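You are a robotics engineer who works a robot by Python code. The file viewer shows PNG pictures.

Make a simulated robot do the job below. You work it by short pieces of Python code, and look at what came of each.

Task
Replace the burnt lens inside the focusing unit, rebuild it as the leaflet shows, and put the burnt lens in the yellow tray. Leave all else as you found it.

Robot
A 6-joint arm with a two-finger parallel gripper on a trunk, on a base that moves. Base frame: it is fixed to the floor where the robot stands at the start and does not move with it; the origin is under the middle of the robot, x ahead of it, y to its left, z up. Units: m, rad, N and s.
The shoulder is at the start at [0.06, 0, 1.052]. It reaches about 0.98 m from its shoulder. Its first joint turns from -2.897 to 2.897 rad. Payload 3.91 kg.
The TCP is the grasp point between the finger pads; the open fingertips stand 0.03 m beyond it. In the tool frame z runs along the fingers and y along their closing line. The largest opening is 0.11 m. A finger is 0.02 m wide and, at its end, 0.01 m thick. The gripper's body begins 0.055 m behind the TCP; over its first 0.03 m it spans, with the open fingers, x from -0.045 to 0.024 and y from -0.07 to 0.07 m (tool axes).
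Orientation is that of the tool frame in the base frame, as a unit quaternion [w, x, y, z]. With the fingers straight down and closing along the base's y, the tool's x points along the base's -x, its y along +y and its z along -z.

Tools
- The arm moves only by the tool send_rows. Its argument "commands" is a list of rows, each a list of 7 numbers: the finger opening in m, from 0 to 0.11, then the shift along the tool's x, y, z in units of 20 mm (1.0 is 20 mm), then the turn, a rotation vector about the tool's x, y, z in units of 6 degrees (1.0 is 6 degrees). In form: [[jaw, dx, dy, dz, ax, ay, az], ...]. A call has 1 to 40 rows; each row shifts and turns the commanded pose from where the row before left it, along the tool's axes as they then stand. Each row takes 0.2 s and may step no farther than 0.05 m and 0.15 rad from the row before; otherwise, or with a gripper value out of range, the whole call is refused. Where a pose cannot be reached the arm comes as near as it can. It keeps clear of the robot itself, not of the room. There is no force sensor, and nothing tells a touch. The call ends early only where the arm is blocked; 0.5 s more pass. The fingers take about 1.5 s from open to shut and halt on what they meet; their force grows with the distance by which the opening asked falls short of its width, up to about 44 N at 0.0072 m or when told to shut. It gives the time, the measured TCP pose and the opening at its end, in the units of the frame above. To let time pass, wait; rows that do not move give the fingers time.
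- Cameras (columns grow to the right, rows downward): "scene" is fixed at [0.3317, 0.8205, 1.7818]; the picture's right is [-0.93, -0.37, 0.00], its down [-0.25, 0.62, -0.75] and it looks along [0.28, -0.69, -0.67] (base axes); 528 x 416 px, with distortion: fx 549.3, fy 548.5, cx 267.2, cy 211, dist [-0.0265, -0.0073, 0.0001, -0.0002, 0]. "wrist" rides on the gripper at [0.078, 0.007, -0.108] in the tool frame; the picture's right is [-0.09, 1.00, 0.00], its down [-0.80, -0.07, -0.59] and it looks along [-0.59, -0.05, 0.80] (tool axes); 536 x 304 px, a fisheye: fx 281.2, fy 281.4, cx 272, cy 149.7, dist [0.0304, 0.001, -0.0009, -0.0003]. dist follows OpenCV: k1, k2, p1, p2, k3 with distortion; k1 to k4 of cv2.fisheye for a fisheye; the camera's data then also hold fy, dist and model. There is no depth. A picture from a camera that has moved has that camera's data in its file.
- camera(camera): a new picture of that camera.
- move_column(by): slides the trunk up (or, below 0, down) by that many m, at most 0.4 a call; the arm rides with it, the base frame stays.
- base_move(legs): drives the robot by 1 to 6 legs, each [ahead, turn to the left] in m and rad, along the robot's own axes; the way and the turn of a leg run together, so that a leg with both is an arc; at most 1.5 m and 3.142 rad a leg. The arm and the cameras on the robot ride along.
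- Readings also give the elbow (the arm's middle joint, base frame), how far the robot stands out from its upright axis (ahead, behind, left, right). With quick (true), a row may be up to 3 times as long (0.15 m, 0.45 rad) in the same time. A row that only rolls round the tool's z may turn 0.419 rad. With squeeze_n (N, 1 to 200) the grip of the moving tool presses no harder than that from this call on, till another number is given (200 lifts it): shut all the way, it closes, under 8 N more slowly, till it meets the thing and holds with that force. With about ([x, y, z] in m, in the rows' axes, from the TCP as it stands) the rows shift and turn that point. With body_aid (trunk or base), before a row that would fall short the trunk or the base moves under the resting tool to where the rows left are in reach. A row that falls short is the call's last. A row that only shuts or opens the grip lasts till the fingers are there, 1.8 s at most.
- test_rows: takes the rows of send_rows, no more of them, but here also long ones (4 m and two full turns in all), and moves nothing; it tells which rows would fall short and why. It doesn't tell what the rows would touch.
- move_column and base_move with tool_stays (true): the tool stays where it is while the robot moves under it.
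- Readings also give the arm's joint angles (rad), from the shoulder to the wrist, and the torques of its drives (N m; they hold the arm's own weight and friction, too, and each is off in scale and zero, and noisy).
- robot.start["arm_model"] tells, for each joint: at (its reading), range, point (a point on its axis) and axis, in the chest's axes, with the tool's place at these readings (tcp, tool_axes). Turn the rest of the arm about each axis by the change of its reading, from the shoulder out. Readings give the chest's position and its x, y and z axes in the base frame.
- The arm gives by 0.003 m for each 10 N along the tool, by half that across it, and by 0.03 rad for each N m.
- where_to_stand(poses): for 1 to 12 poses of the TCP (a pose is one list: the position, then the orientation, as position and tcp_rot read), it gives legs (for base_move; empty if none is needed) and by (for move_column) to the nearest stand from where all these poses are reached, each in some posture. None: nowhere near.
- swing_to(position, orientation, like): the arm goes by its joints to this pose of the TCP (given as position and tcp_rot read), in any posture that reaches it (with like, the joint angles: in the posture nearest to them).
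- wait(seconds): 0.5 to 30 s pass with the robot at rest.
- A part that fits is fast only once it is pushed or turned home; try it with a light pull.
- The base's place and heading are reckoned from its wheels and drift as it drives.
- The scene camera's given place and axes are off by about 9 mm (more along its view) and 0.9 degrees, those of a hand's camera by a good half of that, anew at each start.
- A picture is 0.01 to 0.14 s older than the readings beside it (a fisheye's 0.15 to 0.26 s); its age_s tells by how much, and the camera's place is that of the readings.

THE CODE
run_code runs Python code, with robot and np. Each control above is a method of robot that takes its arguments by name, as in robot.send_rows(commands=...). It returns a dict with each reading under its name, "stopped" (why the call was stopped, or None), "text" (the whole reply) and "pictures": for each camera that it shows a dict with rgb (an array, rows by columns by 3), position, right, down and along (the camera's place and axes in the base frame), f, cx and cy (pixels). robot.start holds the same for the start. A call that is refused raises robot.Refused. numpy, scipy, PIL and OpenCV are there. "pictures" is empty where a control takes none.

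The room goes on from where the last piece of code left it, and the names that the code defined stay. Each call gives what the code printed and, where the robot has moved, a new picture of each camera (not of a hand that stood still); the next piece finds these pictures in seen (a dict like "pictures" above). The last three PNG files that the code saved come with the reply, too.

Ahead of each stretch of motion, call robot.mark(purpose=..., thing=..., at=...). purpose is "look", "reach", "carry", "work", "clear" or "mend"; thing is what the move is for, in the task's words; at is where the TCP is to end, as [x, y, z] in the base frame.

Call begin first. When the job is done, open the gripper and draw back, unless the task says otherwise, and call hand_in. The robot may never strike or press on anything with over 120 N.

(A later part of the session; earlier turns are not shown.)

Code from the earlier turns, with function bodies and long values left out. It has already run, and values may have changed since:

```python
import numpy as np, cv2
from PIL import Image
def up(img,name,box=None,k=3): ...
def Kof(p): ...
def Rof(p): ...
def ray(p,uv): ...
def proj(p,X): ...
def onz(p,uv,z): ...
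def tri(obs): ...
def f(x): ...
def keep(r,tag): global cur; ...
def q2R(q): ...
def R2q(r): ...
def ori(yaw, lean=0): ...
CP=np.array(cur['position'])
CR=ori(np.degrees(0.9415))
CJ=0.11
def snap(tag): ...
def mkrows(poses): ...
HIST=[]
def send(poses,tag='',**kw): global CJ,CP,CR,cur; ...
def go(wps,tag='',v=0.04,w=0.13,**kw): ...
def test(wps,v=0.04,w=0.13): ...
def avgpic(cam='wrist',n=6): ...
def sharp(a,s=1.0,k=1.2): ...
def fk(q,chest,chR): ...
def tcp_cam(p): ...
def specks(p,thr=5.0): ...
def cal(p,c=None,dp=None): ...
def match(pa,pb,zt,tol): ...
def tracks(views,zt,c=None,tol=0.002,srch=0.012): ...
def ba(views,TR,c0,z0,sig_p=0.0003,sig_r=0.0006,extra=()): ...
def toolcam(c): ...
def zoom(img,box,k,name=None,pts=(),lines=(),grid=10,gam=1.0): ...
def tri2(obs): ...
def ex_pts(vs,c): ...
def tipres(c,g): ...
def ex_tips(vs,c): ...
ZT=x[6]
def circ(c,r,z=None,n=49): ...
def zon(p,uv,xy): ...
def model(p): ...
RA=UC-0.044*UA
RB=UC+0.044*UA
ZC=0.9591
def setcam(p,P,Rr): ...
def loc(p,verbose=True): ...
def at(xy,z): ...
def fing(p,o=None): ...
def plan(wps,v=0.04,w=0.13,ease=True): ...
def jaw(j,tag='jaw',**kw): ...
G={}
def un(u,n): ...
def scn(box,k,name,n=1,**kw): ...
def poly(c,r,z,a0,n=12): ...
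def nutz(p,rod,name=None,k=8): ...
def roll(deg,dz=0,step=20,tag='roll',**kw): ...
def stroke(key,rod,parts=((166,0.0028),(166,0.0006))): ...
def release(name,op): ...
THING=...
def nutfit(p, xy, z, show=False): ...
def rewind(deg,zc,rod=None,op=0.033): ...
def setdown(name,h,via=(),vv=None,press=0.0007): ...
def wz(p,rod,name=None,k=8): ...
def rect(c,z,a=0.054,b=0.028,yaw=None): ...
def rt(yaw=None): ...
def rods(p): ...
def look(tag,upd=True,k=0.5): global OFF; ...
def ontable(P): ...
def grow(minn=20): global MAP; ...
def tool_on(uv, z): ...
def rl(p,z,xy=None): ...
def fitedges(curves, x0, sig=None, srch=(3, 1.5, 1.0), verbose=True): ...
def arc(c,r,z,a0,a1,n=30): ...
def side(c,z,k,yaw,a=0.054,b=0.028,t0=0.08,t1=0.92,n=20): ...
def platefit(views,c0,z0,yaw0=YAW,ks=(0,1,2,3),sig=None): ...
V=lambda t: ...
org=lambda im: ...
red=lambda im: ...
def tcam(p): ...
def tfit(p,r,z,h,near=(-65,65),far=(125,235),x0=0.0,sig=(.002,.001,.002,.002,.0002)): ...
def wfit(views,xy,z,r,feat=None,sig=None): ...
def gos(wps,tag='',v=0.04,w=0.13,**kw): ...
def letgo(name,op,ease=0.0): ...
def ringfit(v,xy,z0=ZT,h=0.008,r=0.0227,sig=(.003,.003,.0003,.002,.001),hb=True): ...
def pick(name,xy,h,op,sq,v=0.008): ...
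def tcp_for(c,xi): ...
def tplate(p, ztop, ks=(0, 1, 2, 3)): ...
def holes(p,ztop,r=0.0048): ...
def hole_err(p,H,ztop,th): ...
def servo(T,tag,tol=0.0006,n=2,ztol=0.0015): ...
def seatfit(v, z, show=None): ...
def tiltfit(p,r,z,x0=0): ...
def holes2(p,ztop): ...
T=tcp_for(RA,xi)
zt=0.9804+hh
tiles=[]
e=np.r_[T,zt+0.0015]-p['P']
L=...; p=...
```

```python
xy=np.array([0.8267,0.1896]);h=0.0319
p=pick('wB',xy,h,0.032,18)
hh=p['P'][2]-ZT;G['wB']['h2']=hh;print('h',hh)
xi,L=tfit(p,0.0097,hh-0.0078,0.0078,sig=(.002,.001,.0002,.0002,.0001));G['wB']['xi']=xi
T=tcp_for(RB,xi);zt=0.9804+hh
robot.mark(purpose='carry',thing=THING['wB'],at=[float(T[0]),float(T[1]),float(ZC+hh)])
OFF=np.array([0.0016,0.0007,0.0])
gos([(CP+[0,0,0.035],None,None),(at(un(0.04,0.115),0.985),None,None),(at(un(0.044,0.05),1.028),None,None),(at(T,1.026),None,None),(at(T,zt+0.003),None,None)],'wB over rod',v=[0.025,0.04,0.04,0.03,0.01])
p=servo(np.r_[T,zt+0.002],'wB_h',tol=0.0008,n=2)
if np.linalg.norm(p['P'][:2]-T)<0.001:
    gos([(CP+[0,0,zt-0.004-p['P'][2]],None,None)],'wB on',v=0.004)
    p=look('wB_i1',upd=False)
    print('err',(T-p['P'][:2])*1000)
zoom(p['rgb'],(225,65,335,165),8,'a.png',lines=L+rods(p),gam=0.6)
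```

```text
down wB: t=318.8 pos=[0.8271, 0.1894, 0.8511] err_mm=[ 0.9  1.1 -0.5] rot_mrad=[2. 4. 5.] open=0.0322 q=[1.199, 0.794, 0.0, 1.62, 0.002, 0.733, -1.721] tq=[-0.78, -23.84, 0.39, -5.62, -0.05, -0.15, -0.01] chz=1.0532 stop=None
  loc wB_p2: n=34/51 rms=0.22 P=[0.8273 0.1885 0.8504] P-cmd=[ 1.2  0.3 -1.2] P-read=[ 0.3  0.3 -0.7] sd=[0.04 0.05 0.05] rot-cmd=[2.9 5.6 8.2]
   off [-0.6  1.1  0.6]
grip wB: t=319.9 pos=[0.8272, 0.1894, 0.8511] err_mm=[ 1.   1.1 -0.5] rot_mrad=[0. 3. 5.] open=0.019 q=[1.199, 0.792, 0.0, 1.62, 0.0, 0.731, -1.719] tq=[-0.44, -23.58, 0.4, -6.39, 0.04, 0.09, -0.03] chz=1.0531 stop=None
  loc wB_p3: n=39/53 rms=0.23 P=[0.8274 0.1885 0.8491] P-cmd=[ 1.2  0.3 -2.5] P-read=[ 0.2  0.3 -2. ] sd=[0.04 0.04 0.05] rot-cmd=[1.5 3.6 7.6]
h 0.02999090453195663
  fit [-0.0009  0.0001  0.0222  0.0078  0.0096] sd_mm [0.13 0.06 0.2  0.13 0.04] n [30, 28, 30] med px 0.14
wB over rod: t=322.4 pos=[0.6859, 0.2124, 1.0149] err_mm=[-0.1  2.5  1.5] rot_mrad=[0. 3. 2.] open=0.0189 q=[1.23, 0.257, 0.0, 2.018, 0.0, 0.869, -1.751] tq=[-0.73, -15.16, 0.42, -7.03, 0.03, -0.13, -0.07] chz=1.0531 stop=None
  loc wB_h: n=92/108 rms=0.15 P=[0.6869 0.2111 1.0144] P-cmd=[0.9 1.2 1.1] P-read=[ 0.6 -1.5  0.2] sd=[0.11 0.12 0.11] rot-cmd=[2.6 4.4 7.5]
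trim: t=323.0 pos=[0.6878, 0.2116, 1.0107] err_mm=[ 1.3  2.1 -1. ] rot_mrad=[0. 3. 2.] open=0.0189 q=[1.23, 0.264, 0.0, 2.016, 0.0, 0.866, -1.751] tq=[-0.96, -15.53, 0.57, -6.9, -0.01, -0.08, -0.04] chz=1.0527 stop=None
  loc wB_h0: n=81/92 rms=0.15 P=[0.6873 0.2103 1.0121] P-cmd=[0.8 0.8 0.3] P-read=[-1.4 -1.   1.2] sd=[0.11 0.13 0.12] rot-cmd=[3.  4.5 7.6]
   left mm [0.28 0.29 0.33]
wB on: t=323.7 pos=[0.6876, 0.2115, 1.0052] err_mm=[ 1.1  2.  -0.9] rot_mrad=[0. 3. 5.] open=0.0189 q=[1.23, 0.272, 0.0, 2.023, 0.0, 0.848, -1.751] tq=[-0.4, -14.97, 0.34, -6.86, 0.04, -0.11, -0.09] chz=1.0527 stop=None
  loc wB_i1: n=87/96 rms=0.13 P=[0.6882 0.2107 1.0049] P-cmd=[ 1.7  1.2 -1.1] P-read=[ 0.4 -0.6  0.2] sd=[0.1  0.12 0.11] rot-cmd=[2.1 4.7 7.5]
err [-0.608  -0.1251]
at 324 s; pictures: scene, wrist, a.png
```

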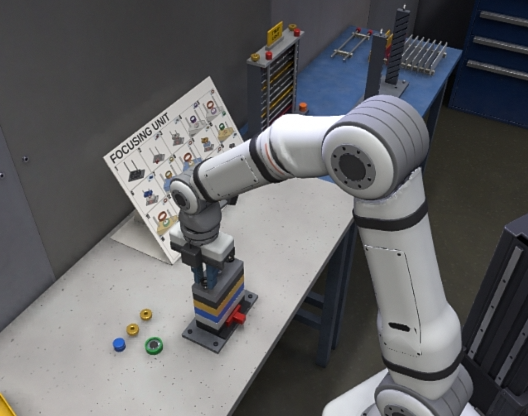

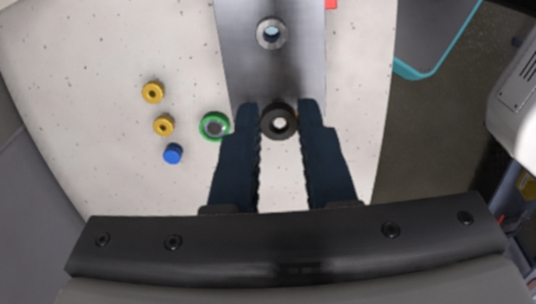

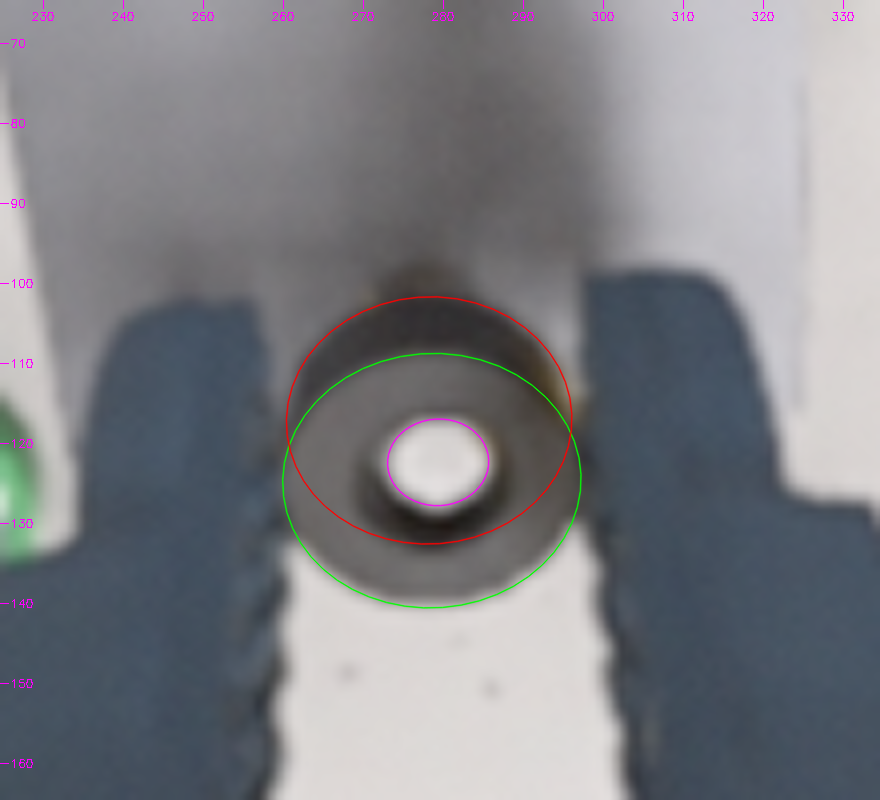

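```python
gos([(np.array([CP[0]-0.0003,CP[1],0.9906]),None,None)],'wB down',v=0.007)
p=look('wB_i2',upd=False)
wz(p,RB,'a.png')
if p['P'][2]<0.9912:
    p=letgo('wB',0.036)
    wz(p,RB,'a.png')
    xy=G['nutA']['Pt'][:2].copy();h=0.0335
    robot.mark(purpose='reach',thing=THING['nutA'],at=[float(xy[0]),float(xy[1]),float(ZT+h)])
    OFF=np.array([0.001,0.0012,-0.0007])
    gos([(CP+[0.0,0,0.03],None,None),(at(un(0.055,0.06),1.02),None,None),(at(un(0.075,0.125),0.95),None,None),(at(xy,ZT+h+0.05),None,None),(at(xy,ZT+h+0.016),None,None)],'to nutA',v=[0.025,0.04,0.04,0.04,0.02])
    p=look('nutA_p')
    zoom(p['rgb'],(200,60,360,180),6,'b.png',lines=[proj(p['c'],circ(xy,0.0125,ZT+0.014)),proj(p['c'],circ(xy,0.004,ZT+0.014)),proj(p['c'],circ(xy,0.0125,ZT))],gam=0.7)
```

```text
wB down: t=324.8 pos=[0.6885, 0.2123, 0.9905] err_mm=[ 2.3  2.8 -0.1] rot_mrad=[0. 3. 5.] open=0.0189 q=[1.23, 0.295, 0.0, 2.039, 0.0, 0.81, -1.751] tq=[-0.8, -15.37, 0.23, -6.62, 0.02, -0.1, -0.09] chz=1.0527 stop=None
  loc wB_i2: n=76/89 rms=0.14 P=[0.688  0.2105 0.9908] P-cmd=[1.8 1.  0.2] P-read=[-0.3 -0.5  0.1] sd=[0.1  0.12 0.1 ] rot-cmd=[2.2 3.4 7.5]
let go wB: t=325.6 pos=[0.6885, 0.2123, 0.9903] err_mm=[ 2.3  2.8 -0.3] rot_mrad=[0. 3. 5.] open=0.0362 q=[1.23, 0.295, 0.0, 2.039, 0.0, 0.81, -1.751] tq=[-0.69, -15.68, 0.63, -6.8, 0.05, 0.0, -0.09] chz=1.0527 stop=None
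  loc wB_go: n=86/95 rms=0.14 P=[0.688  0.2105 0.9901] P-cmd=[ 1.8  1.  -0.5] P-read=[-0.4 -0.6 -0.4] sd=[0.1  0.11 0.1 ] rot-cmd=[2.3 3.7 7.6]
to nutA: t=327.9 pos=[0.8324, 0.2335, 0.8681] err_mm=[ 2.2  2.5 -1.2] rot_mrad=[0. 3. 5.] open=0.0362 q=[1.124, 0.754, 0.0, 1.637, 0.0, 0.754, -1.644] tq=[-0.52, -24.55, 0.33, -6.26, 0.06, -0.08, -0.06] chz=1.0527 stop=None
  loc nutA_p: n=64/74 rms=0.19 P=[0.832  0.2329 0.8697] P-cmd=[1.9 1.9 0.4] P-read=[-1.4 -0.5  2. ] sd=[0.05 0.04 0.04] rot-cmd=[3.4 3.8 7.2]
at 328 s; pictures: scene, wrist, a.png, b.png
```

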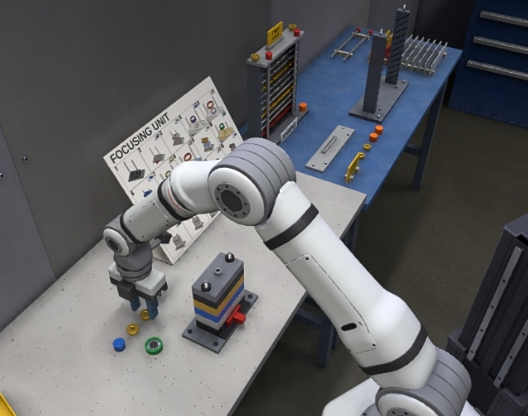

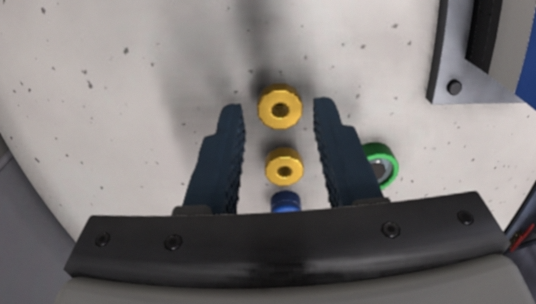

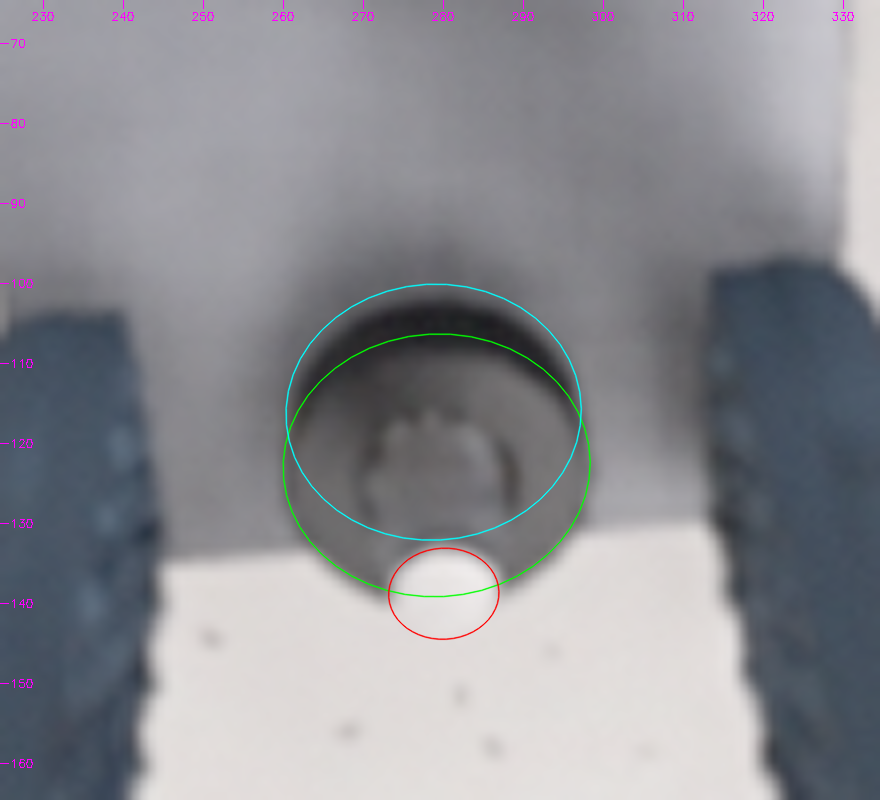

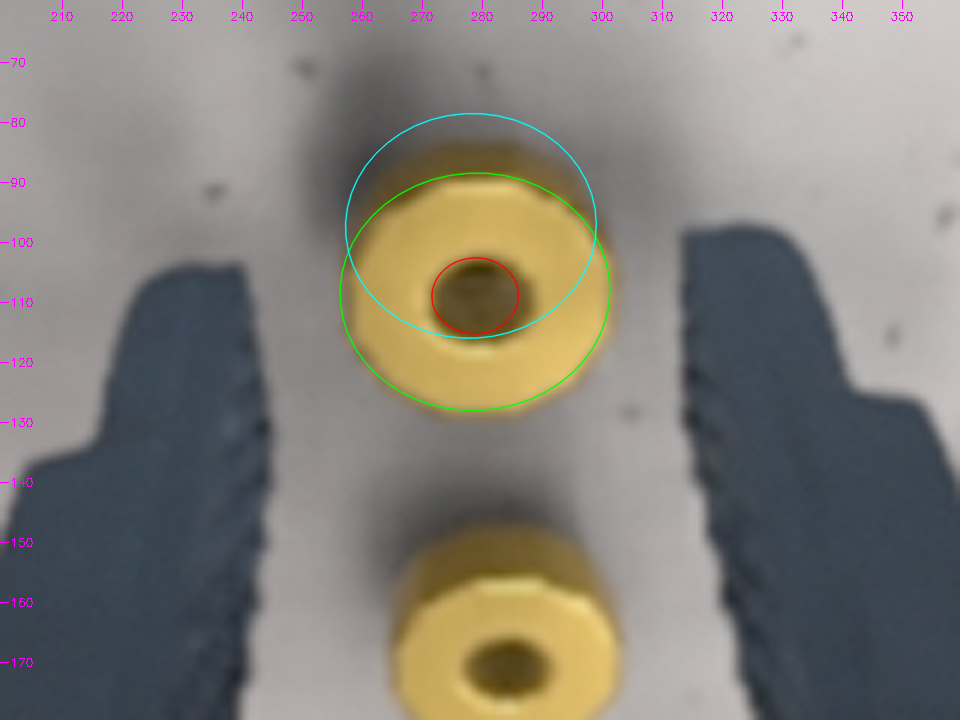

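```python
def nfit(views,xy,z,sig=(.003,.003,.002,.001,.001)):
    cv=[]
    for v in views:
        d=np.array(xy[:2])-v['c']['position'][:2];a0=np.degrees(np.arctan2(d[1],d[0]))
        cv.append((v['c'],lambda x,a0=a0:arc(x,x[3],x[2],a0-80,a0+80),None,0))
        cv.append((v['c'],lambda x,a0=a0:arc(x,x[3],x[2],a0+130,a0+230),None,0))
        cv.append((v['c'],lambda x,a0=a0:arc(x,x[4],x[2],a0-180,a0+180),None,0))
    return fitedges(cv,[xy[0],xy[1],z,0.0124,0.0047],sig=sig)
xa=nfit([V('nutA_rel'),V('nutA_p'),V('wB_p'),V('wB_p2')],[0.8308,0.2328],ZT+0.0145)
xb=nfit([V('nutB_rel'),V('nutA_p'),V('nutA_rel')],[0.8358,0.2773],ZT+0.0145)
print(xa[2]-ZT,xb[2]-ZT)
print(nutfit(V('nutA_p'),xa[:2],xa[2]),nutfit(V('nutB_rel'),xb[:2],xb[2]))
for tag,cp,cr,cj,r in HIST:
    if 40<r['t']<150 : print(tag,r['t'],np.round(cp,4),r['position'],r['opening'],r['joint angles'][-1],r['joint torques'][1],r['joint torques'][-1])
```

```text
fit [0.8306 0.2325 0.8339 0.0122 0.0046] sd_mm [0.03 0.1  0.14 0.03 0.03] n [30, 30, 30, 30, 30, 30, 30, 30, 30, 30, 30, 30] med px 0.26
  fit [0.8357 0.2773 0.8337 0.0123 0.0046] sd_mm [0.04 0.14 0.17 0.03 0.04] n [30, 30, 30, 30, 30, 30, 30, 30, 30] med px 0.26
0.014736221491521095 0.014544715190803137
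{'r': np.float64(0.01225464218246019), 'vertex': np.float64(4.700152624952067), 'amp': np.float64(0.00012148822707102936), 'dxy': array([0.0001, 0.0001])} {'r': np.float64(0.012177849644697016), 'vertex': np.float64(3.9695390688474324), 'amp': np.float64(0.00013160761665961064), 'dxy': array([0.0001, 0.0004])}
roll 41.7 [0.6871 0.2104 1.0041] [0.6862, 0.2115, 1.0024] 0.0247 -2.932 -17.56 -0.11
open 42.5 [0.6871 0.2104 1.0016] [0.6875, 0.2124, 1.0015] 0.0326 -2.932 -15.82 -0.02
rewind 46.3 [0.6871 0.2104 1.0016] [0.6869, 0.2113, 1.0024] 0.0326 2.866 -15.97 -0.15
grip 47.1 [0.6871 0.2104 1.0016] [0.6869, 0.2116, 1.0025] 0.0242 2.866 -14.95 -0.05
roll 49.5 [0.6871 0.2104 1.0046] [0.6873, 0.212, 1.0033] 0.0241 -0.03 -17.4 -0.08
roll 51.7 [0.6871 0.2104 1.0058] [0.6871, 0.2113, 1.0035] 0.0241 -2.934 -18.26 0.05
open 52.4 [0.6871 0.2104 1.0032] [0.6879, 0.2115, 1.0042] 0.0331 -2.929 -15.13 -0.04
rewind 56.0 [0.6871 0.2104 1.0032] [0.6862, 0.2121, 1.004] 0.0331 2.871 -14.98 -0.13
grip 56.8 [0.6871 0.2104 1.0032] [0.6864, 0.2116, 1.0037] 0.0241 2.869 -15.77 -0.09
roll 58.6 [0.6871 0.2104 1.0062] [0.6862, 0.2116, 1.0041] 0.023 0.935 -19.05 -0.11
roll 60.3 [0.6871 0.2104 1.0067] [0.6862, 0.2116, 1.0045] 0.023 -1.016 -19.15 -0.11
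roll 61.9 [0.6871 0.2104 1.0072] [0.6874, 0.2117, 1.0042] 0.023 -2.927 -19.53 0.06
open 62.8 [0.6871 0.2104 1.0046] [0.6868, 0.2123, 1.0063] 0.033 -2.927 -14.99 0.0
rewind 66.7 [0.6871 0.2104 1.0046] [0.687, 0.2114, 1.0046] 0.033 2.864 -15.94 -0.13
grip 67.4 [0.6871 0.2104 1.0046] [0.687, 0.2114, 1.0045] 0.0247 2.864 -15.41 -0.06
roll 69.7 [0.6871 0.2104 1.0076] [0.6888, 0.2114, 1.0046] 0.0246 -0.033 -19.22 0.02
roll 72.1 [0.6871 0.2104 1.0084] [0.6867, 0.2114, 1.0063] 0.0246 -2.927 -20.57 -0.16
open 72.8 [0.6871 0.2104 1.0054] [0.6873, 0.2108, 1.0073] 0.0324 -2.93 -15.01 0.0
rewind 76.5 [0.6871 0.2104 1.0054] [0.6869, 0.2113, 1.007] 0.0324 2.871 -15.74 -0.12
grip 77.2 [0.6871 0.2104 1.0054] [0.6873, 0.2115, 1.0083] 0.0242 2.871 -15.3 -0.13
roll 79.6 [0.6871 0.2104 1.0082] [0.6878, 0.212, 1.0086] 0.0242 -0.038 -15.06 -0.06
roll 81.3 [0.6871 0.2104 1.0114] [0.6865, 0.2125, 1.0115] 0.0233 -1.763 -15.31 -0.02
lift nutB 82.8 [0.7486 0.2199 1.0297] [0.7489, 0.2219, 1.0304] 0.0232 -1.709 -17.6 -0.17
to spot 85.0 [0.835  0.2762 0.8602] [0.8334, 0.2778, 0.862] 0.0232 -1.58 -24.58 -0.06
set nutB 85.8 [0.8353 0.2757 0.8529] [0.835, 0.2765, 0.8549] 0.0232 -1.581 -22.58 -0.03
release nutB 86.6 [0.8353 0.2757 0.8529] [0.8347, 0.2764, 0.8546] 0.0382 -1.581 -24.14 -0.04
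to nutA 90.8 [0.6781 0.1227 1.02  ] [0.6782, 0.1233, 1.019] 0.0361 2.505 -16.43 -0.11
down nutA 92.1 [0.6775 0.1241 1.0012] [0.6788, 0.1254, 1.002] 0.0342 2.508 -16.42 -0.09
grip 92.6 [0.6775 0.1241 1.0012] [0.6786, 0.1246, 1.0015] 0.0236 2.506 -16.39 -0.05
roll 96.2 [0.6775 0.1241 1.0025] [0.6771, 0.1242, 1.0029] 0.0231 -2.726 -16.65 -0.08
open 96.7 [0.6775 0.1241 1.0025] [0.6763, 0.1268, 1.0036] 0.0333 -2.726 -17.32 -0.14
rewind 100.0 [0.6775 0.1241 1.0017] [0.6764, 0.1264, 1.0033] 0.0333 2.508 -17.1 -0.1
grip 100.8 [0.6775 0.1241 1.0017] [0.6776, 0.1248, 1.002] 0.0244 2.508 -16.52 -0.11
roll 104.3 [0.6775 0.1241 1.0031] [0.677, 0.125, 1.0019] 0.0244 -2.731 -17.35 -0.11
open 105.1 [0.6775 0.1241 1.0031] [0.6781, 0.1249, 1.0038] 0.0336 -2.731 -16.28 -0.06
rewind 108.6 [0.6775 0.1241 1.0028] [0.6787, 0.1247, 1.003] 0.0336 2.508 -16.51 -0.05
grip 109.3 [0.6775 0.1241 1.0028] [0.6789, 0.1242, 1.0028] 0.0247 2.508 -16.59 -0.15
roll 112.9 [0.6775 0.1241 1.0041] [0.6783, 0.1248, 1.0037] 0.0247 -2.731 -17.58 -0.11
open 113.6 [0.6775 0.1241 1.0041] [0.677, 0.1253, 1.0046] 0.0325 -2.731 -16.23 -0.02
rewind 117.1 [0.6775 0.1241 1.0038] [0.6784, 0.1253, 1.0056] 0.0325 2.508 -16.97 -0.04
grip 117.6 [0.6775 0.1241 1.0038] [0.6783, 0.1248, 1.0056] 0.0232 2.508 -16.71 -0.04
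roll 121.1 [0.6775 0.1241 1.0052] [0.6783, 0.1238, 1.0075] 0.0232 -2.728 -16.27 0.01
open 121.8 [0.6775 0.1241 1.0052] [0.6781, 0.1243, 1.0064] 0.033 -2.726 -16.3 -0.02
rewind 125.1 [0.6775 0.1241 1.0058] [0.6782, 0.1272, 1.0056] 0.033 2.513 -15.95 -0.1
grip 125.9 [0.6775 0.1241 1.0058] [0.678, 0.1252, 1.0052] 0.0244 2.513 -16.49 -0.08
roll 129.1 [0.6775 0.1241 1.0108] [0.678, 0.1245, 1.0101] 0.0244 -1.946 -16.78 -0.05
to spot 132.0 [0.8303 0.2314 0.859 ] [0.8286, 0.2329, 0.8601] 0.0244 -1.651 -23.97 -0.07
set nutA 132.7 [0.8312 0.2306 0.852 ] [0.8304, 0.2314, 0.8538] 0.0244 -1.653 -23.54 -0.07
release nutA 133.3 [0.8312 0.2306 0.852 ] [0.8306, 0.2314, 0.8535] 0.0361 -1.651 -23.32 -0.08
to wB 136.0 [0.6873 0.2103 0.9997] [0.6877, 0.2127, 1.0007] 0.0321 -1.754 -15.92 -0.05
down wB 137.2 [0.6866 0.2096 0.9898] [0.6858, 0.2101, 0.9888] 0.0321 -1.759 -14.94 -0.02
grip wB 138.4 [0.6866 0.2096 0.9898] [0.6859, 0.2101, 0.9889] 0.0191 -1.759 -15.39 -0.05
lift wB 139.7 [0.6869 0.2102 1.0208] [0.6862, 0.2109, 1.0204] 0.019 -1.759 -15.08 -0.13
to spot 142.1 [0.8249 0.186  0.8563] [0.8233, 0.1877, 0.8563] 0.019 -1.731 -24.0 -0.05
set wB 143.1 [0.8264 0.1873 0.8487] [0.8251, 0.1881, 0.8495] 0.019 -1.728 -21.91 -0.03
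release wB 143.9 [0.8264 0.1873 0.8487] [0.8272, 0.189, 0.85] 0.0317 -1.724 -20.4 -0.14
to wA 146.7 [0.6781 0.1231 0.9997] [0.677, 0.1242, 0.9985] 0.0323 -1.943 -17.07 -0.02
down wA 147.6 [0.6784 0.124  0.9896] [0.6782, 0.1255, 0.9894] 0.0323 -1.939 -15.58 0.0
grip wA 148.8 [0.6784 0.124  0.9896] [0.6779, 0.1255, 0.9895] 0.0192 -1.939 -15.07 -0.06
at 328 s; pictures: none, as the robot has not moved
```

```python
for tag,cp,cr,cj,r in HIST:
    if 26<r['t']<42 : print(tag,r['t'],np.round(cp,4),r['position'],r['opening'],r['joint angles'][-1],r['joint torques'][1],r['joint torques'][-1])
def nhand(p,ztop,x0=0.0,sz=0.0002):
    c=tcam(p)
    x=fitedges([(c,lambda x:arc(x,x[3],x[2],125,235),None,0),(c,lambda x:arc(x,x[3],x[2],-50,50),None,0),(c,lambda x:arc(x,x[4],x[2],-180,180),None,0)],[x0,0,ztop,0.0122,0.0046],sig=(.002,.001,sz,.0002,.0002))
    return x,[proj(c,circ(x,x[3],x[2])),proj(c,circ(x,x[4],x[2]))]
xy=xa[:2];h=0.0337
p=pick('nutA',xy,h,0.036,200)
hh=p['P'][2]-ZT;G['nutA']['h2']=hh;print('h',hh)
xi,L=nhand(p,hh-0.0147);G['nutA']['xi']=xi
zoom(p['rgb'],(225,65,335,165),8,'b.png',lines=L,gam=0.7)
T=tcp_for(RA,xi);zt=0.9804+hh
robot.mark(purpose='carry',thing=THING['nutA'],at=[float(T[0]),float(T[1]),float(zt-0.007)])
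OFF=np.array([0.0027,0.0009,0.0003])
gos([(CP+[0,0,0.035],None,None),(at(un(0.04,0.115),0.985),None,None),(at(un(-0.025,0.05),1.031),None,None),(at(T,1.029),None,None),(at(T,zt+0.003),None,None)],'nutA over rod',v=[0.025,0.04,0.04,0.03,0.01])
p=servo(np.r_[T,zt+0.002],'nutA_h',tol=0.0006,n=2)
xi2,L2=nhand(p,hh-0.0147)
zoom(p['rgb'],(225,65,335,165),8,'a.png',lines=L+rods(p),gam=0.6)
```

```text
set cap 26.9 [0.842  0.3204 0.852 ] [0.8421, 0.3216, 0.8545] 0.0233 -1.494 -23.01 -0.05
release cap 27.7 [0.842  0.3204 0.852 ] [0.8424, 0.3218, 0.8518] 0.0401 -1.494 -24.53 -0.06
to nutB 1 30.7 [0.7516 0.2494 1.0395] [0.7517, 0.25, 1.041] 0.0401 1.225 -16.8 -0.08
to nutB 2 32.7 [0.6871 0.21   1.0205] [0.6874, 0.2118, 1.021] 0.0401 2.871 -15.56 -0.1
down nutB 33.7 [0.6871 0.2104 1.0006] [0.6869, 0.213, 1.0002] 0.0361 2.869 -16.04 -0.1
grip nutB 34.5 [0.6871 0.2104 1.0006] [0.6868, 0.2125, 1.0003] 0.0247 2.869 -15.25 0.05
roll 36.3 [0.6871 0.2104 1.0006] [0.6869, 0.2103, 1.0019] 0.0247 1.293 -14.77 -0.03
light pull 37.1 [0.6871 0.2104 1.0056] [0.6868, 0.2103, 1.0019] 0.0247 1.295 -19.67 0.0
ease 37.8 [0.6871 0.2104 1.0036] [0.6868, 0.2103, 1.0019] 0.0247 1.295 -17.93 -0.09
roll 39.7 [0.6871 0.2104 1.0036] [0.6881, 0.2122, 1.0016] 0.0247 -0.798 -18.08 -0.13
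roll 41.7 [0.6871 0.2104 1.0041] [0.6862, 0.2115, 1.0024] 0.0247 -2.932 -17.56 -0.11
down nutA: t=329.2 pos=[0.8306, 0.2331, 0.8518] err_mm=[ 1.1  2.  -0.6] rot_mrad=[0. 3. 5.] open=0.0362 q=[1.124, 0.78, 0.0, 1.642, 0.0, 0.723, -1.644] tq=[-0.64, -23.37, 0.44, -6.28, 0.03, -0.11, -0.12] chz=1.0527 stop=None
  loc nutA_p2: n=55/65 rms=0.19 P=[0.8313 0.2326 0.8508] P-cmd=[ 1.8  1.5 -1.7] P-read=[ 0.3  0.2 -0.5] sd=[0.04 0.03 0.04] rot-cmd=[2.5 2.8 6.9]
   off [-0.7 -0.2  2.1]
centre: t=329.7 pos=[0.8313, 0.2333, 0.8533] err_mm=[ 2.4  2.3 -0.8] rot_mrad=[0. 3. 5.] open=0.0362 q=[1.124, 0.777, 0.0, 1.641, 0.0, 0.726, -1.644] tq=[-0.78, -24.32, 0.48, -6.31, 0.04, 0.1, -0.06] chz=1.0527 stop=None
grip nutA: t=330.5 pos=[0.8302, 0.2305, 0.854] err_mm=[ 1.3 -0.5 -0.1] rot_mrad=[0. 3. 5.] open=0.0242 q=[1.126, 0.775, 0.0, 1.644, 0.0, 0.724, -1.646] tq=[-0.85, -23.74, 0.32, -6.41, 0.06, 0.02, -0.06] chz=1.0527 stop=None
  loc nutA_p3: n=59/71 rms=0.16 P=[0.8306 0.2322 0.8523] P-cmd=[ 1.7  1.2 -1.8] P-read=[ 0.3  1.  -0.6] sd=[0.04 0.03 0.04] rot-cmd=[2.5 2.7 7.2]
h 0.03315458008999328
  fit [-0.0002  0.0003  0.0185  0.0121  0.0048] sd_mm [0.13 0.05 0.2  0.04 0.05] n [30, 29, 30] med px 0.18
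nutA over rod: t=333.2 pos=[0.6771, 0.123, 1.015] err_mm=[ 1.1  0.2 -1.3] rot_mrad=[0. 3. 5.] open=0.0242 q=[1.415, 0.307, 0.0, 1.939, -0.002, 0.897, -1.936] tq=[-0.69, -16.49, 0.52, -7.1, 0.02, -0.15, -0.01] chz=1.0527 stop=None
  loc nutA_h: n=72/93 rms=0.13 P=[0.6776 0.1226 1.0161] P-cmd=[ 1.6 -0.2 -0.2] P-read=[ 0.4 -1.1  1.1] sd=[0.13 0.18 0.12] rot-cmd=[3.  4.3 8. ]
trim: t=333.7 pos=[0.6794, 0.1226, 1.0163] err_mm=[ 2.5 -1.   0. ] rot_mrad=[0. 3. 5.] open=0.0242 q=[1.414, 0.307, 0.0, 1.937, 0.0, 0.899, -1.934] tq=[-0.85, -16.11, 0.45, -7.42, -0.05, 0.04, -0.02] chz=1.0527 stop=None
  loc nutA_h0: n=76/96 rms=0.15 P=[0.6782 0.1234 1.0149] P-cmd=[ 1.3 -0.3 -1.4] P-read=[-0.8 -0.1 -1.2] sd=[0.13 0.18 0.13] rot-cmd=[2.  3.9 8.3]
   left mm [0.45 0.32 0.66]
  fit [-0.0003  0.0003  0.0185  0.012   0.0049] sd_mm [0.13 0.05 0.2  0.04 0.05] n [27, 30, 30] med px 0.18
at 334 s; pictures: scene, wrist, b.png, a.png
```

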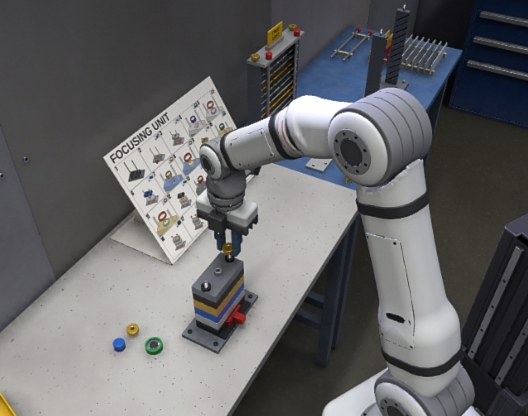

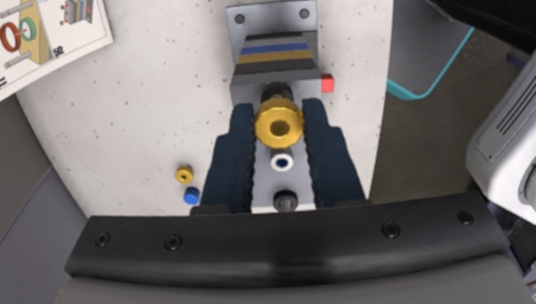

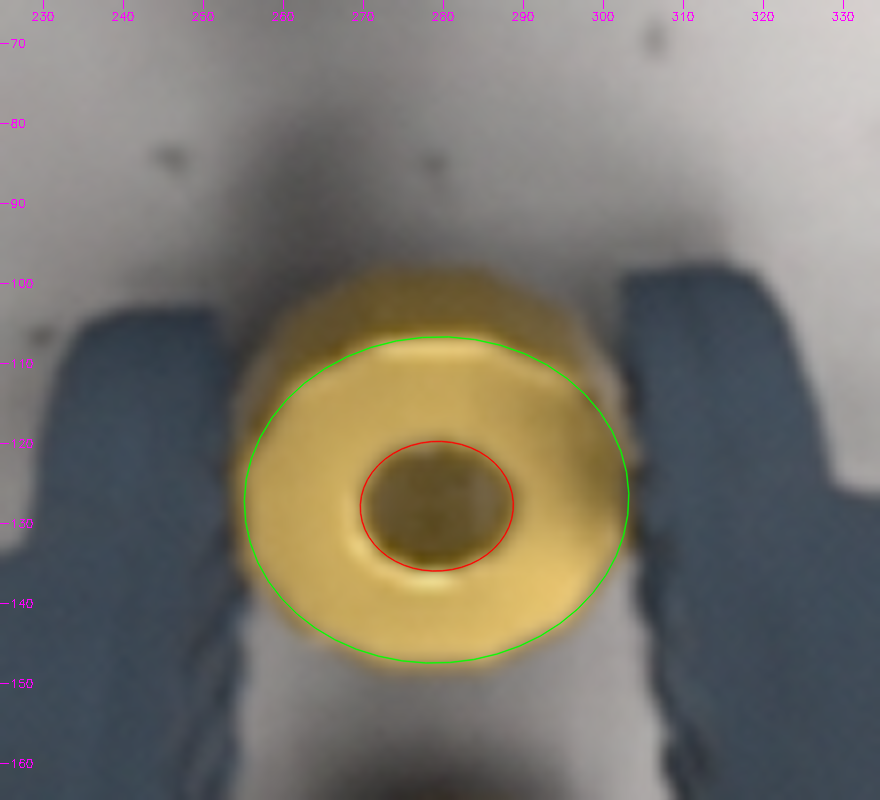

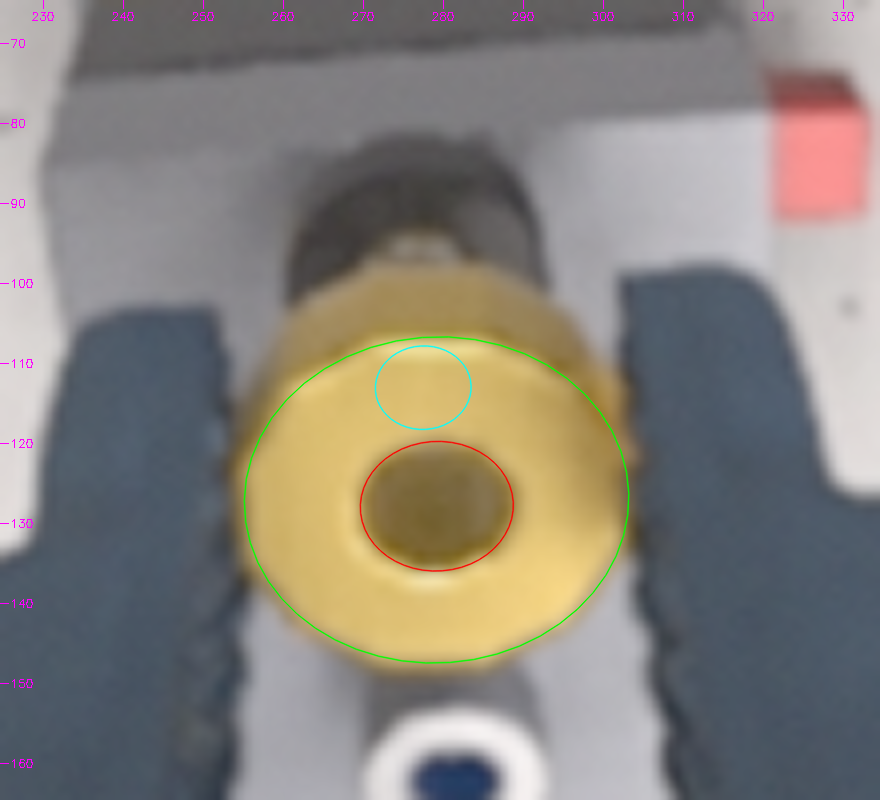

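```python
gos([(CP+[0.0004,0.0003,-0.0065],None,None)],'nutA on',v=0.004)
p=look('nutA_i1',upd=False)
print('err',(T-p['P'][:2])*1000,'nut bottom',p['P'][2]-hh)
xi2,L2=nhand(p,hh-0.0147)
zoom(p['rgb'],(225,65,335,165),8,'a.png',lines=L+rods(p),gam=0.6)
```

```text
nutA on: t=334.8 pos=[0.6785, 0.1242, 1.009] err_mm=[ 1.2  0.3 -0.8] rot_mrad=[0. 3. 5.] open=0.0242 q=[1.415, 0.316, 0.0, 1.944, -0.002, 0.883, -1.934] tq=[-0.66, -16.72, 0.34, -7.01, 0.19, -0.03, -0.14] chz=1.0527 stop=None
  loc nutA_i1: n=79/99 rms=0.16 P=[0.6788 0.1235 1.0093] P-cmd=[ 1.5 -0.5 -0.4] P-read=[ 0.  -0.7  0.9] sd=[0.12 0.17 0.11] rot-cmd=[1.4 3.9 8.1]
err [-0.138   0.1913] nut bottom 0.9761864605596517
  fit [-0.0003  0.0002  0.0185  0.012   0.0048] sd_mm [0.13 0.05 0.2  0.04 0.05] n [30, 30, 30] med px 0.18
at 335 s; pictures: scene, wrist, a.png
```

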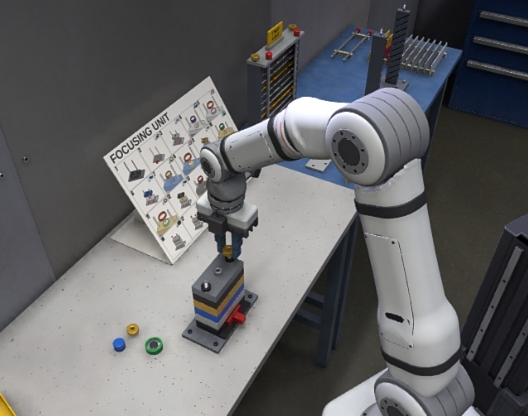

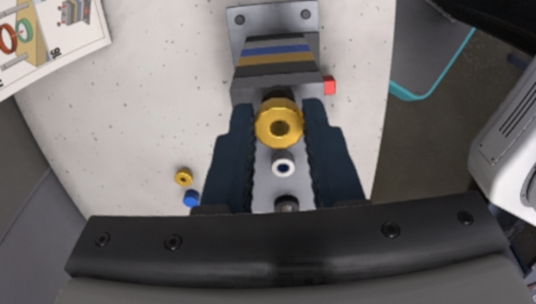

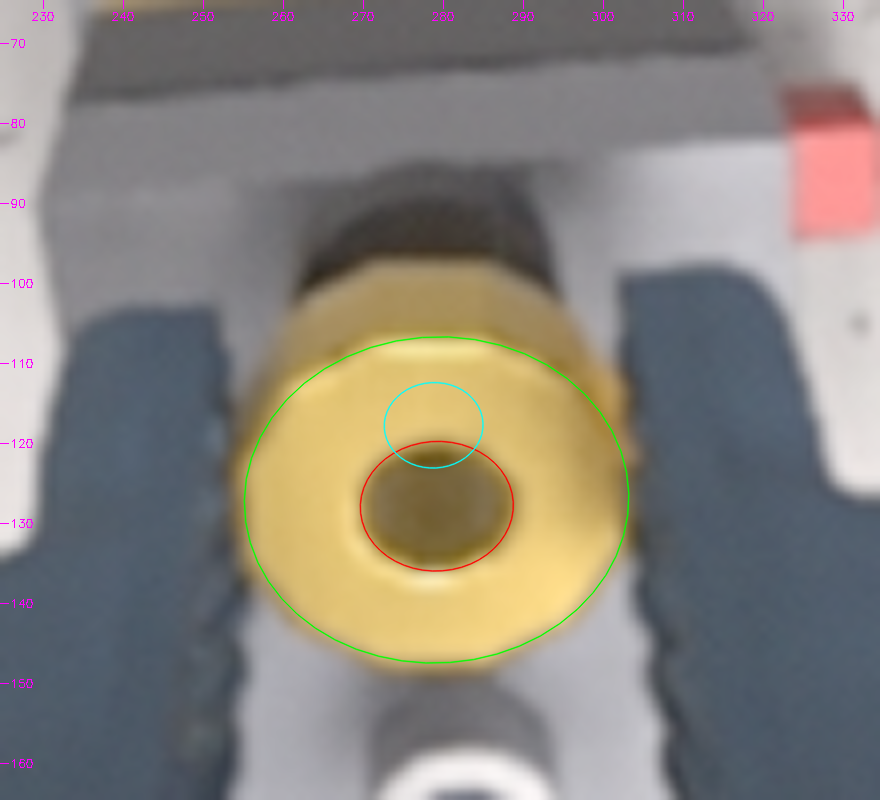

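```python
gos([(np.array([CP[0],CP[1],1.0038]),None,None)],'nutA to thread',v=0.004)
p=look('nutA_i2',upd=False)
print('err',(T-p['P'][:2])*1000,'nut bottom',p['P'][2]-hh)
xi2,L2=nhand(p,hh-0.0147)
zoom(p['rgb'],(225,65,335,165),8,'a.png',lines=L+rods(p),gam=0.6)
```

```text
nutA to thread: t=335.5 pos=[0.6779, 0.1235, 1.0063] err_mm=[ 0.6 -0.4  2.5] rot_mrad=[0. 3. 5.] open=0.0242 q=[1.414, 0.323, 0.0, 1.946, -0.003, 0.878, -1.934] tq=[-1.1, -13.62, 0.57, -5.76, 0.32, -0.63, -0.01] chz=1.0524 stop=None
  loc nutA_i2: n=74/92 rms=0.15 P=[0.6785 0.1231 1.0062] P-cmd=[ 1.2 -0.9  2.4] P-read=[-0.3 -0.6  0.3] sd=[0.12 0.17 0.12] rot-cmd=[1.7 5.2 8.7]
err [0.2333 0.6024] nut bottom 0.9730602073178749
  fit [-0.0002  0.0002  0.0185  0.012   0.0048] sd_mm [0.13 0.06 0.2  0.04 0.06] n [30, 30, 30] med px 0.21
at 336 s; pictures: scene, wrist, a.png
```

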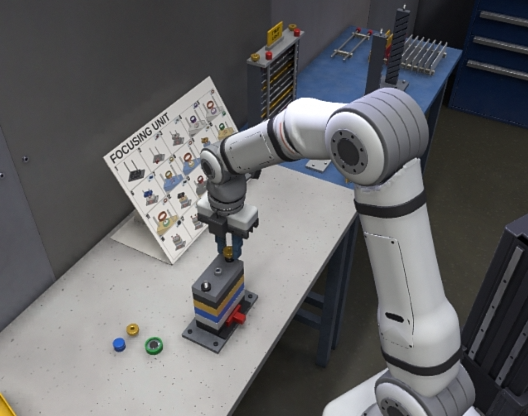

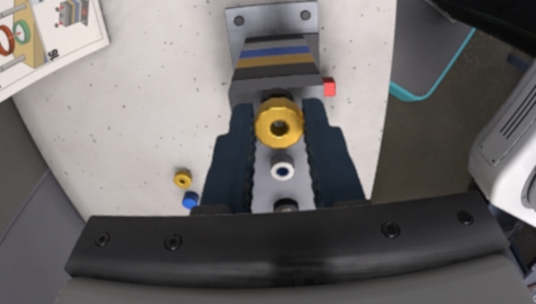

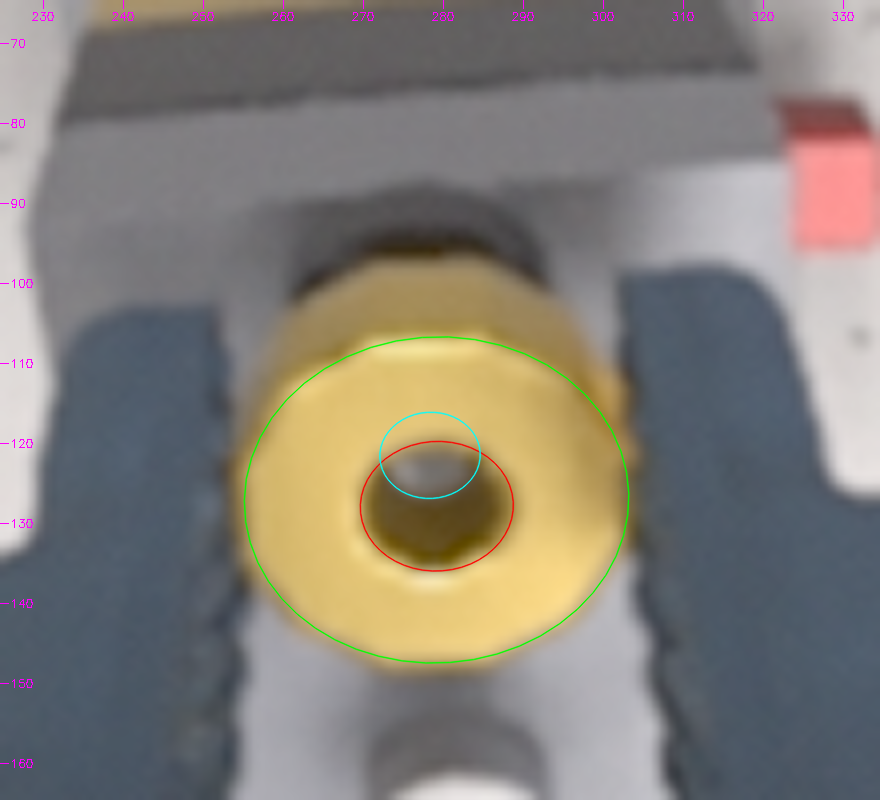

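```python
robot.mark(purpose='work',thing=THING['nutA'],at=[float(RA[0]),float(RA[1]),1.0003])
roll(-270,-0.0009,step=23,tag='screw')
p=look('nutA_s270',upd=False)
print('nut bottom',p['P'][2]-hh)
xi2,L2=nhand(p,hh-0.0147)
zoom(p['rgb'],(225,65,335,165),8,'a.png',lines=L+rods(p),gam=0.6)
```

```text
screw: t=338.6 pos=[0.6774, 0.1236, 1.0048] err_mm=[ 0.1 -0.3  1.9] rot_mrad=[2. 2. 7.] open=0.0232 q=[1.415, 0.323, 0.0, 1.948, 0.003, 0.873, 2.772] tq=[-0.72, -13.71, 0.28, -6.8, -0.06, -1.08, -0.17] chz=1.0522 stop=None
  loc nutA_s270: n=115/132 rms=0.14 P=[0.6781 0.123  1.0044] P-cmd=[ 0.8 -0.9  1.5] P-read=[ 0.2 -1.6 -0.5] sd=[0.13 0.08 0.04] rot-cmd=[ 4.2  4.  40.9]
nut bottom 0.971291434720861
  fit [0.0003 0.     0.0185 0.0127 0.0048] sd_mm [0.13 0.06 0.2  0.05 0.05] n [27, 24, 29] med px 0.22
at 339 s; pictures: scene, wrist, a.png
```

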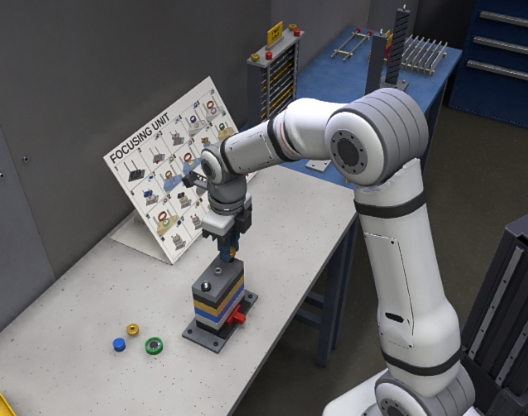

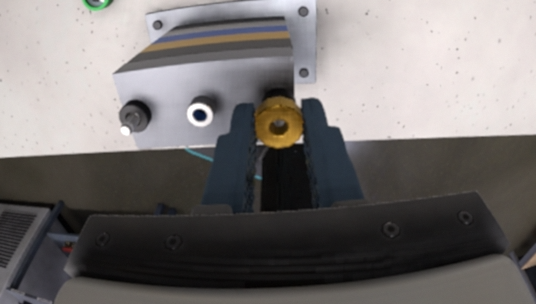

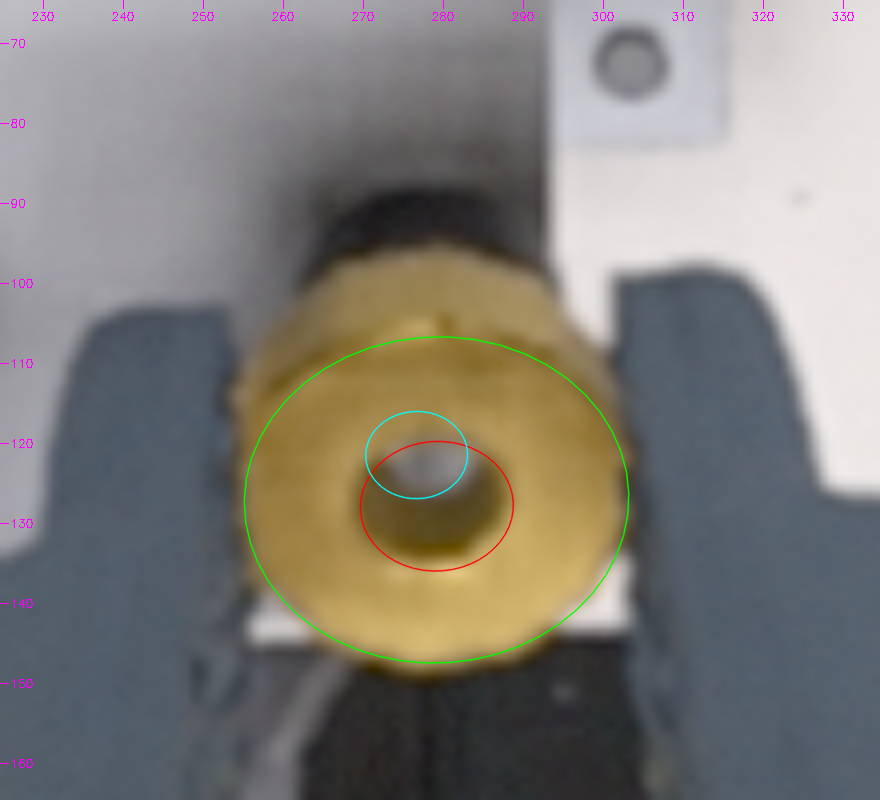

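```python
def ntop(p,rod,z):
    c=p['c'];d=np.array(rod)-c['position'][:2];a0=np.degrees(np.arctan2(d[1],d[0]))
    x=fitedges([(c,lambda x:arc(x,x[3],x[2],a0-50,a0+50),None,0),(c,lambda x:arc(x,x[3],x[2],a0+130,a0+230),None,0),(c,lambda x:arc(x,x[4],x[2],a0-180,a0+180),None,0)],[rod[0],rod[1],z,0.0122,0.0047],sig=(.0001,.0001,.003,.0003,.0002))
    return x
def settle(): return send([(CP,CR,CJ)],'settle')
rewind(324,1.0042)
jaw(0.0,'grip',squeeze_n=200)
p=look('nutA_g2',upd=False); x=ntop(p,RA,0.9862)
roll(-330,-0.0026,step=23,tag='screw')
rewind(330,1.0029)
jaw(0.0,'grip',squeeze_n=200)
p=look('nutA_g3',upd=False); x=ntop(p,RA,0.9848)
zoom(p['rgb'],(225,65,335,165),8,'a.png',lines=[proj(p['c'],circ(x,x[3],x[2])),proj(p['c'],circ(x,x[4],x[2]))]+rods(p),gam=0.6)
```

```text
open: t=339.2 pos=[0.6785, 0.1253, 1.004] err_mm=[ 1.2  1.4 -0.2] rot_mrad=[0. 2. 7.] open=0.0331 q=[1.414, 0.325, 0.0, 1.948, 0.002, 0.871, 2.775] tq=[-0.61, -16.45, 0.47, -7.3, 0.17, -0.12, -0.02] chz=1.052 stop=None
rewind: t=342.9 pos=[0.6784, 0.1233, 1.0037] err_mm=[ 1.1 -0.6 -0.5] rot_mrad=[ 2. -1. -0.] open=0.0331 q=[1.415, 0.325, 0.0, 1.95, 0.0, 0.869, -2.875] tq=[-0.56, -16.57, 0.46, -6.96, 0.06, -0.12, -0.17] chz=1.0521 stop=None
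grip: t=343.6 pos=[0.6784, 0.1231, 1.0035] err_mm=[ 1.1 -0.8 -0.7] rot_mrad=[ 2. -1.  2.] open=0.0241 q=[1.415, 0.325, 0.0, 1.95, 0.0, 0.869, -2.876] tq=[-0.69, -16.65, 0.27, -7.04, 0.2, 0.01, -0.05] chz=1.0521 stop=None
  loc nutA_g2: n=90/107 rms=0.14 P=[0.679  0.1228 1.0034] P-cmd=[ 1.7 -1.1 -0.8] P-read=[0.2 0.  0.1] sd=[0.14 0.08 0.09] rot-cmd=[2.4 4.6 6.3]
  fit [0.6775 0.1239 0.9848 0.0122 0.0047] sd_mm [0.14 0.1  0.25 0.06 0.05] n [29, 30, 29] med px 0.27
screw: t=347.4 pos=[0.6784, 0.1232, 1.0031] err_mm=[ 1.1 -0.7  1.5] rot_mrad=[-0. -2.  1.] open=0.0231 q=[1.414, 0.325, 0.0, 1.953, 0.0, 0.862, 2.887] tq=[-1.63, -14.58, 0.42, -6.3, 0.44, -0.42, -0.04] chz=1.0527 stop=None
open: t=348.0 pos=[0.6789, 0.1249, 1.0011] err_mm=[ 1.6  1.  -1.8] rot_mrad=[ 0.  0. -3.] open=0.0328 q=[1.412, 0.326, 0.0, 1.955, 0.0, 0.86, 2.89] tq=[-0.61, -16.37, 0.18, -6.9, 0.1, -0.11, -0.13] chz=1.0522 stop=None
rewind: t=351.8 pos=[0.6787, 0.125, 1.002] err_mm=[ 1.4  1.1 -0.9] rot_mrad=[ 0. -4.  4.] open=0.0328 q=[1.415, 0.325, 0.0, 1.958, 0.003, 0.855, -2.88] tq=[-0.58, -16.3, 0.51, -6.88, 0.1, -0.03, -0.06] chz=1.0523 stop=None
grip: t=352.6 pos=[0.6783, 0.1246, 1.0019] err_mm=[ 1.   0.7 -1. ] rot_mrad=[-1. -4.  4.] open=0.0245 q=[1.415, 0.325, 0.0, 1.958, 0.002, 0.855, -2.88] tq=[-1.22, -16.72, 0.38, -6.86, 0.42, -0.14, -0.06] chz=1.0523 stop=None
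  loc nutA_g3: n=91/110 rms=0.13 P=[0.6783 0.1234 1.001 ] P-cmd=[ 1.  -0.5 -1.9] P-read=[-0.3 -0.8 -0.1] sd=[0.14 0.08 0.09] rot-cmd=[ 0.2 -1.2  8.8]
  fit [0.6784 0.1232 0.9857 0.012  0.0046] sd_mm [0.11 0.14 0.27 0.05 0.06] n [27, 30, 30] med px 0.27
at 353 s; pictures: scene, wrist, a.png
```

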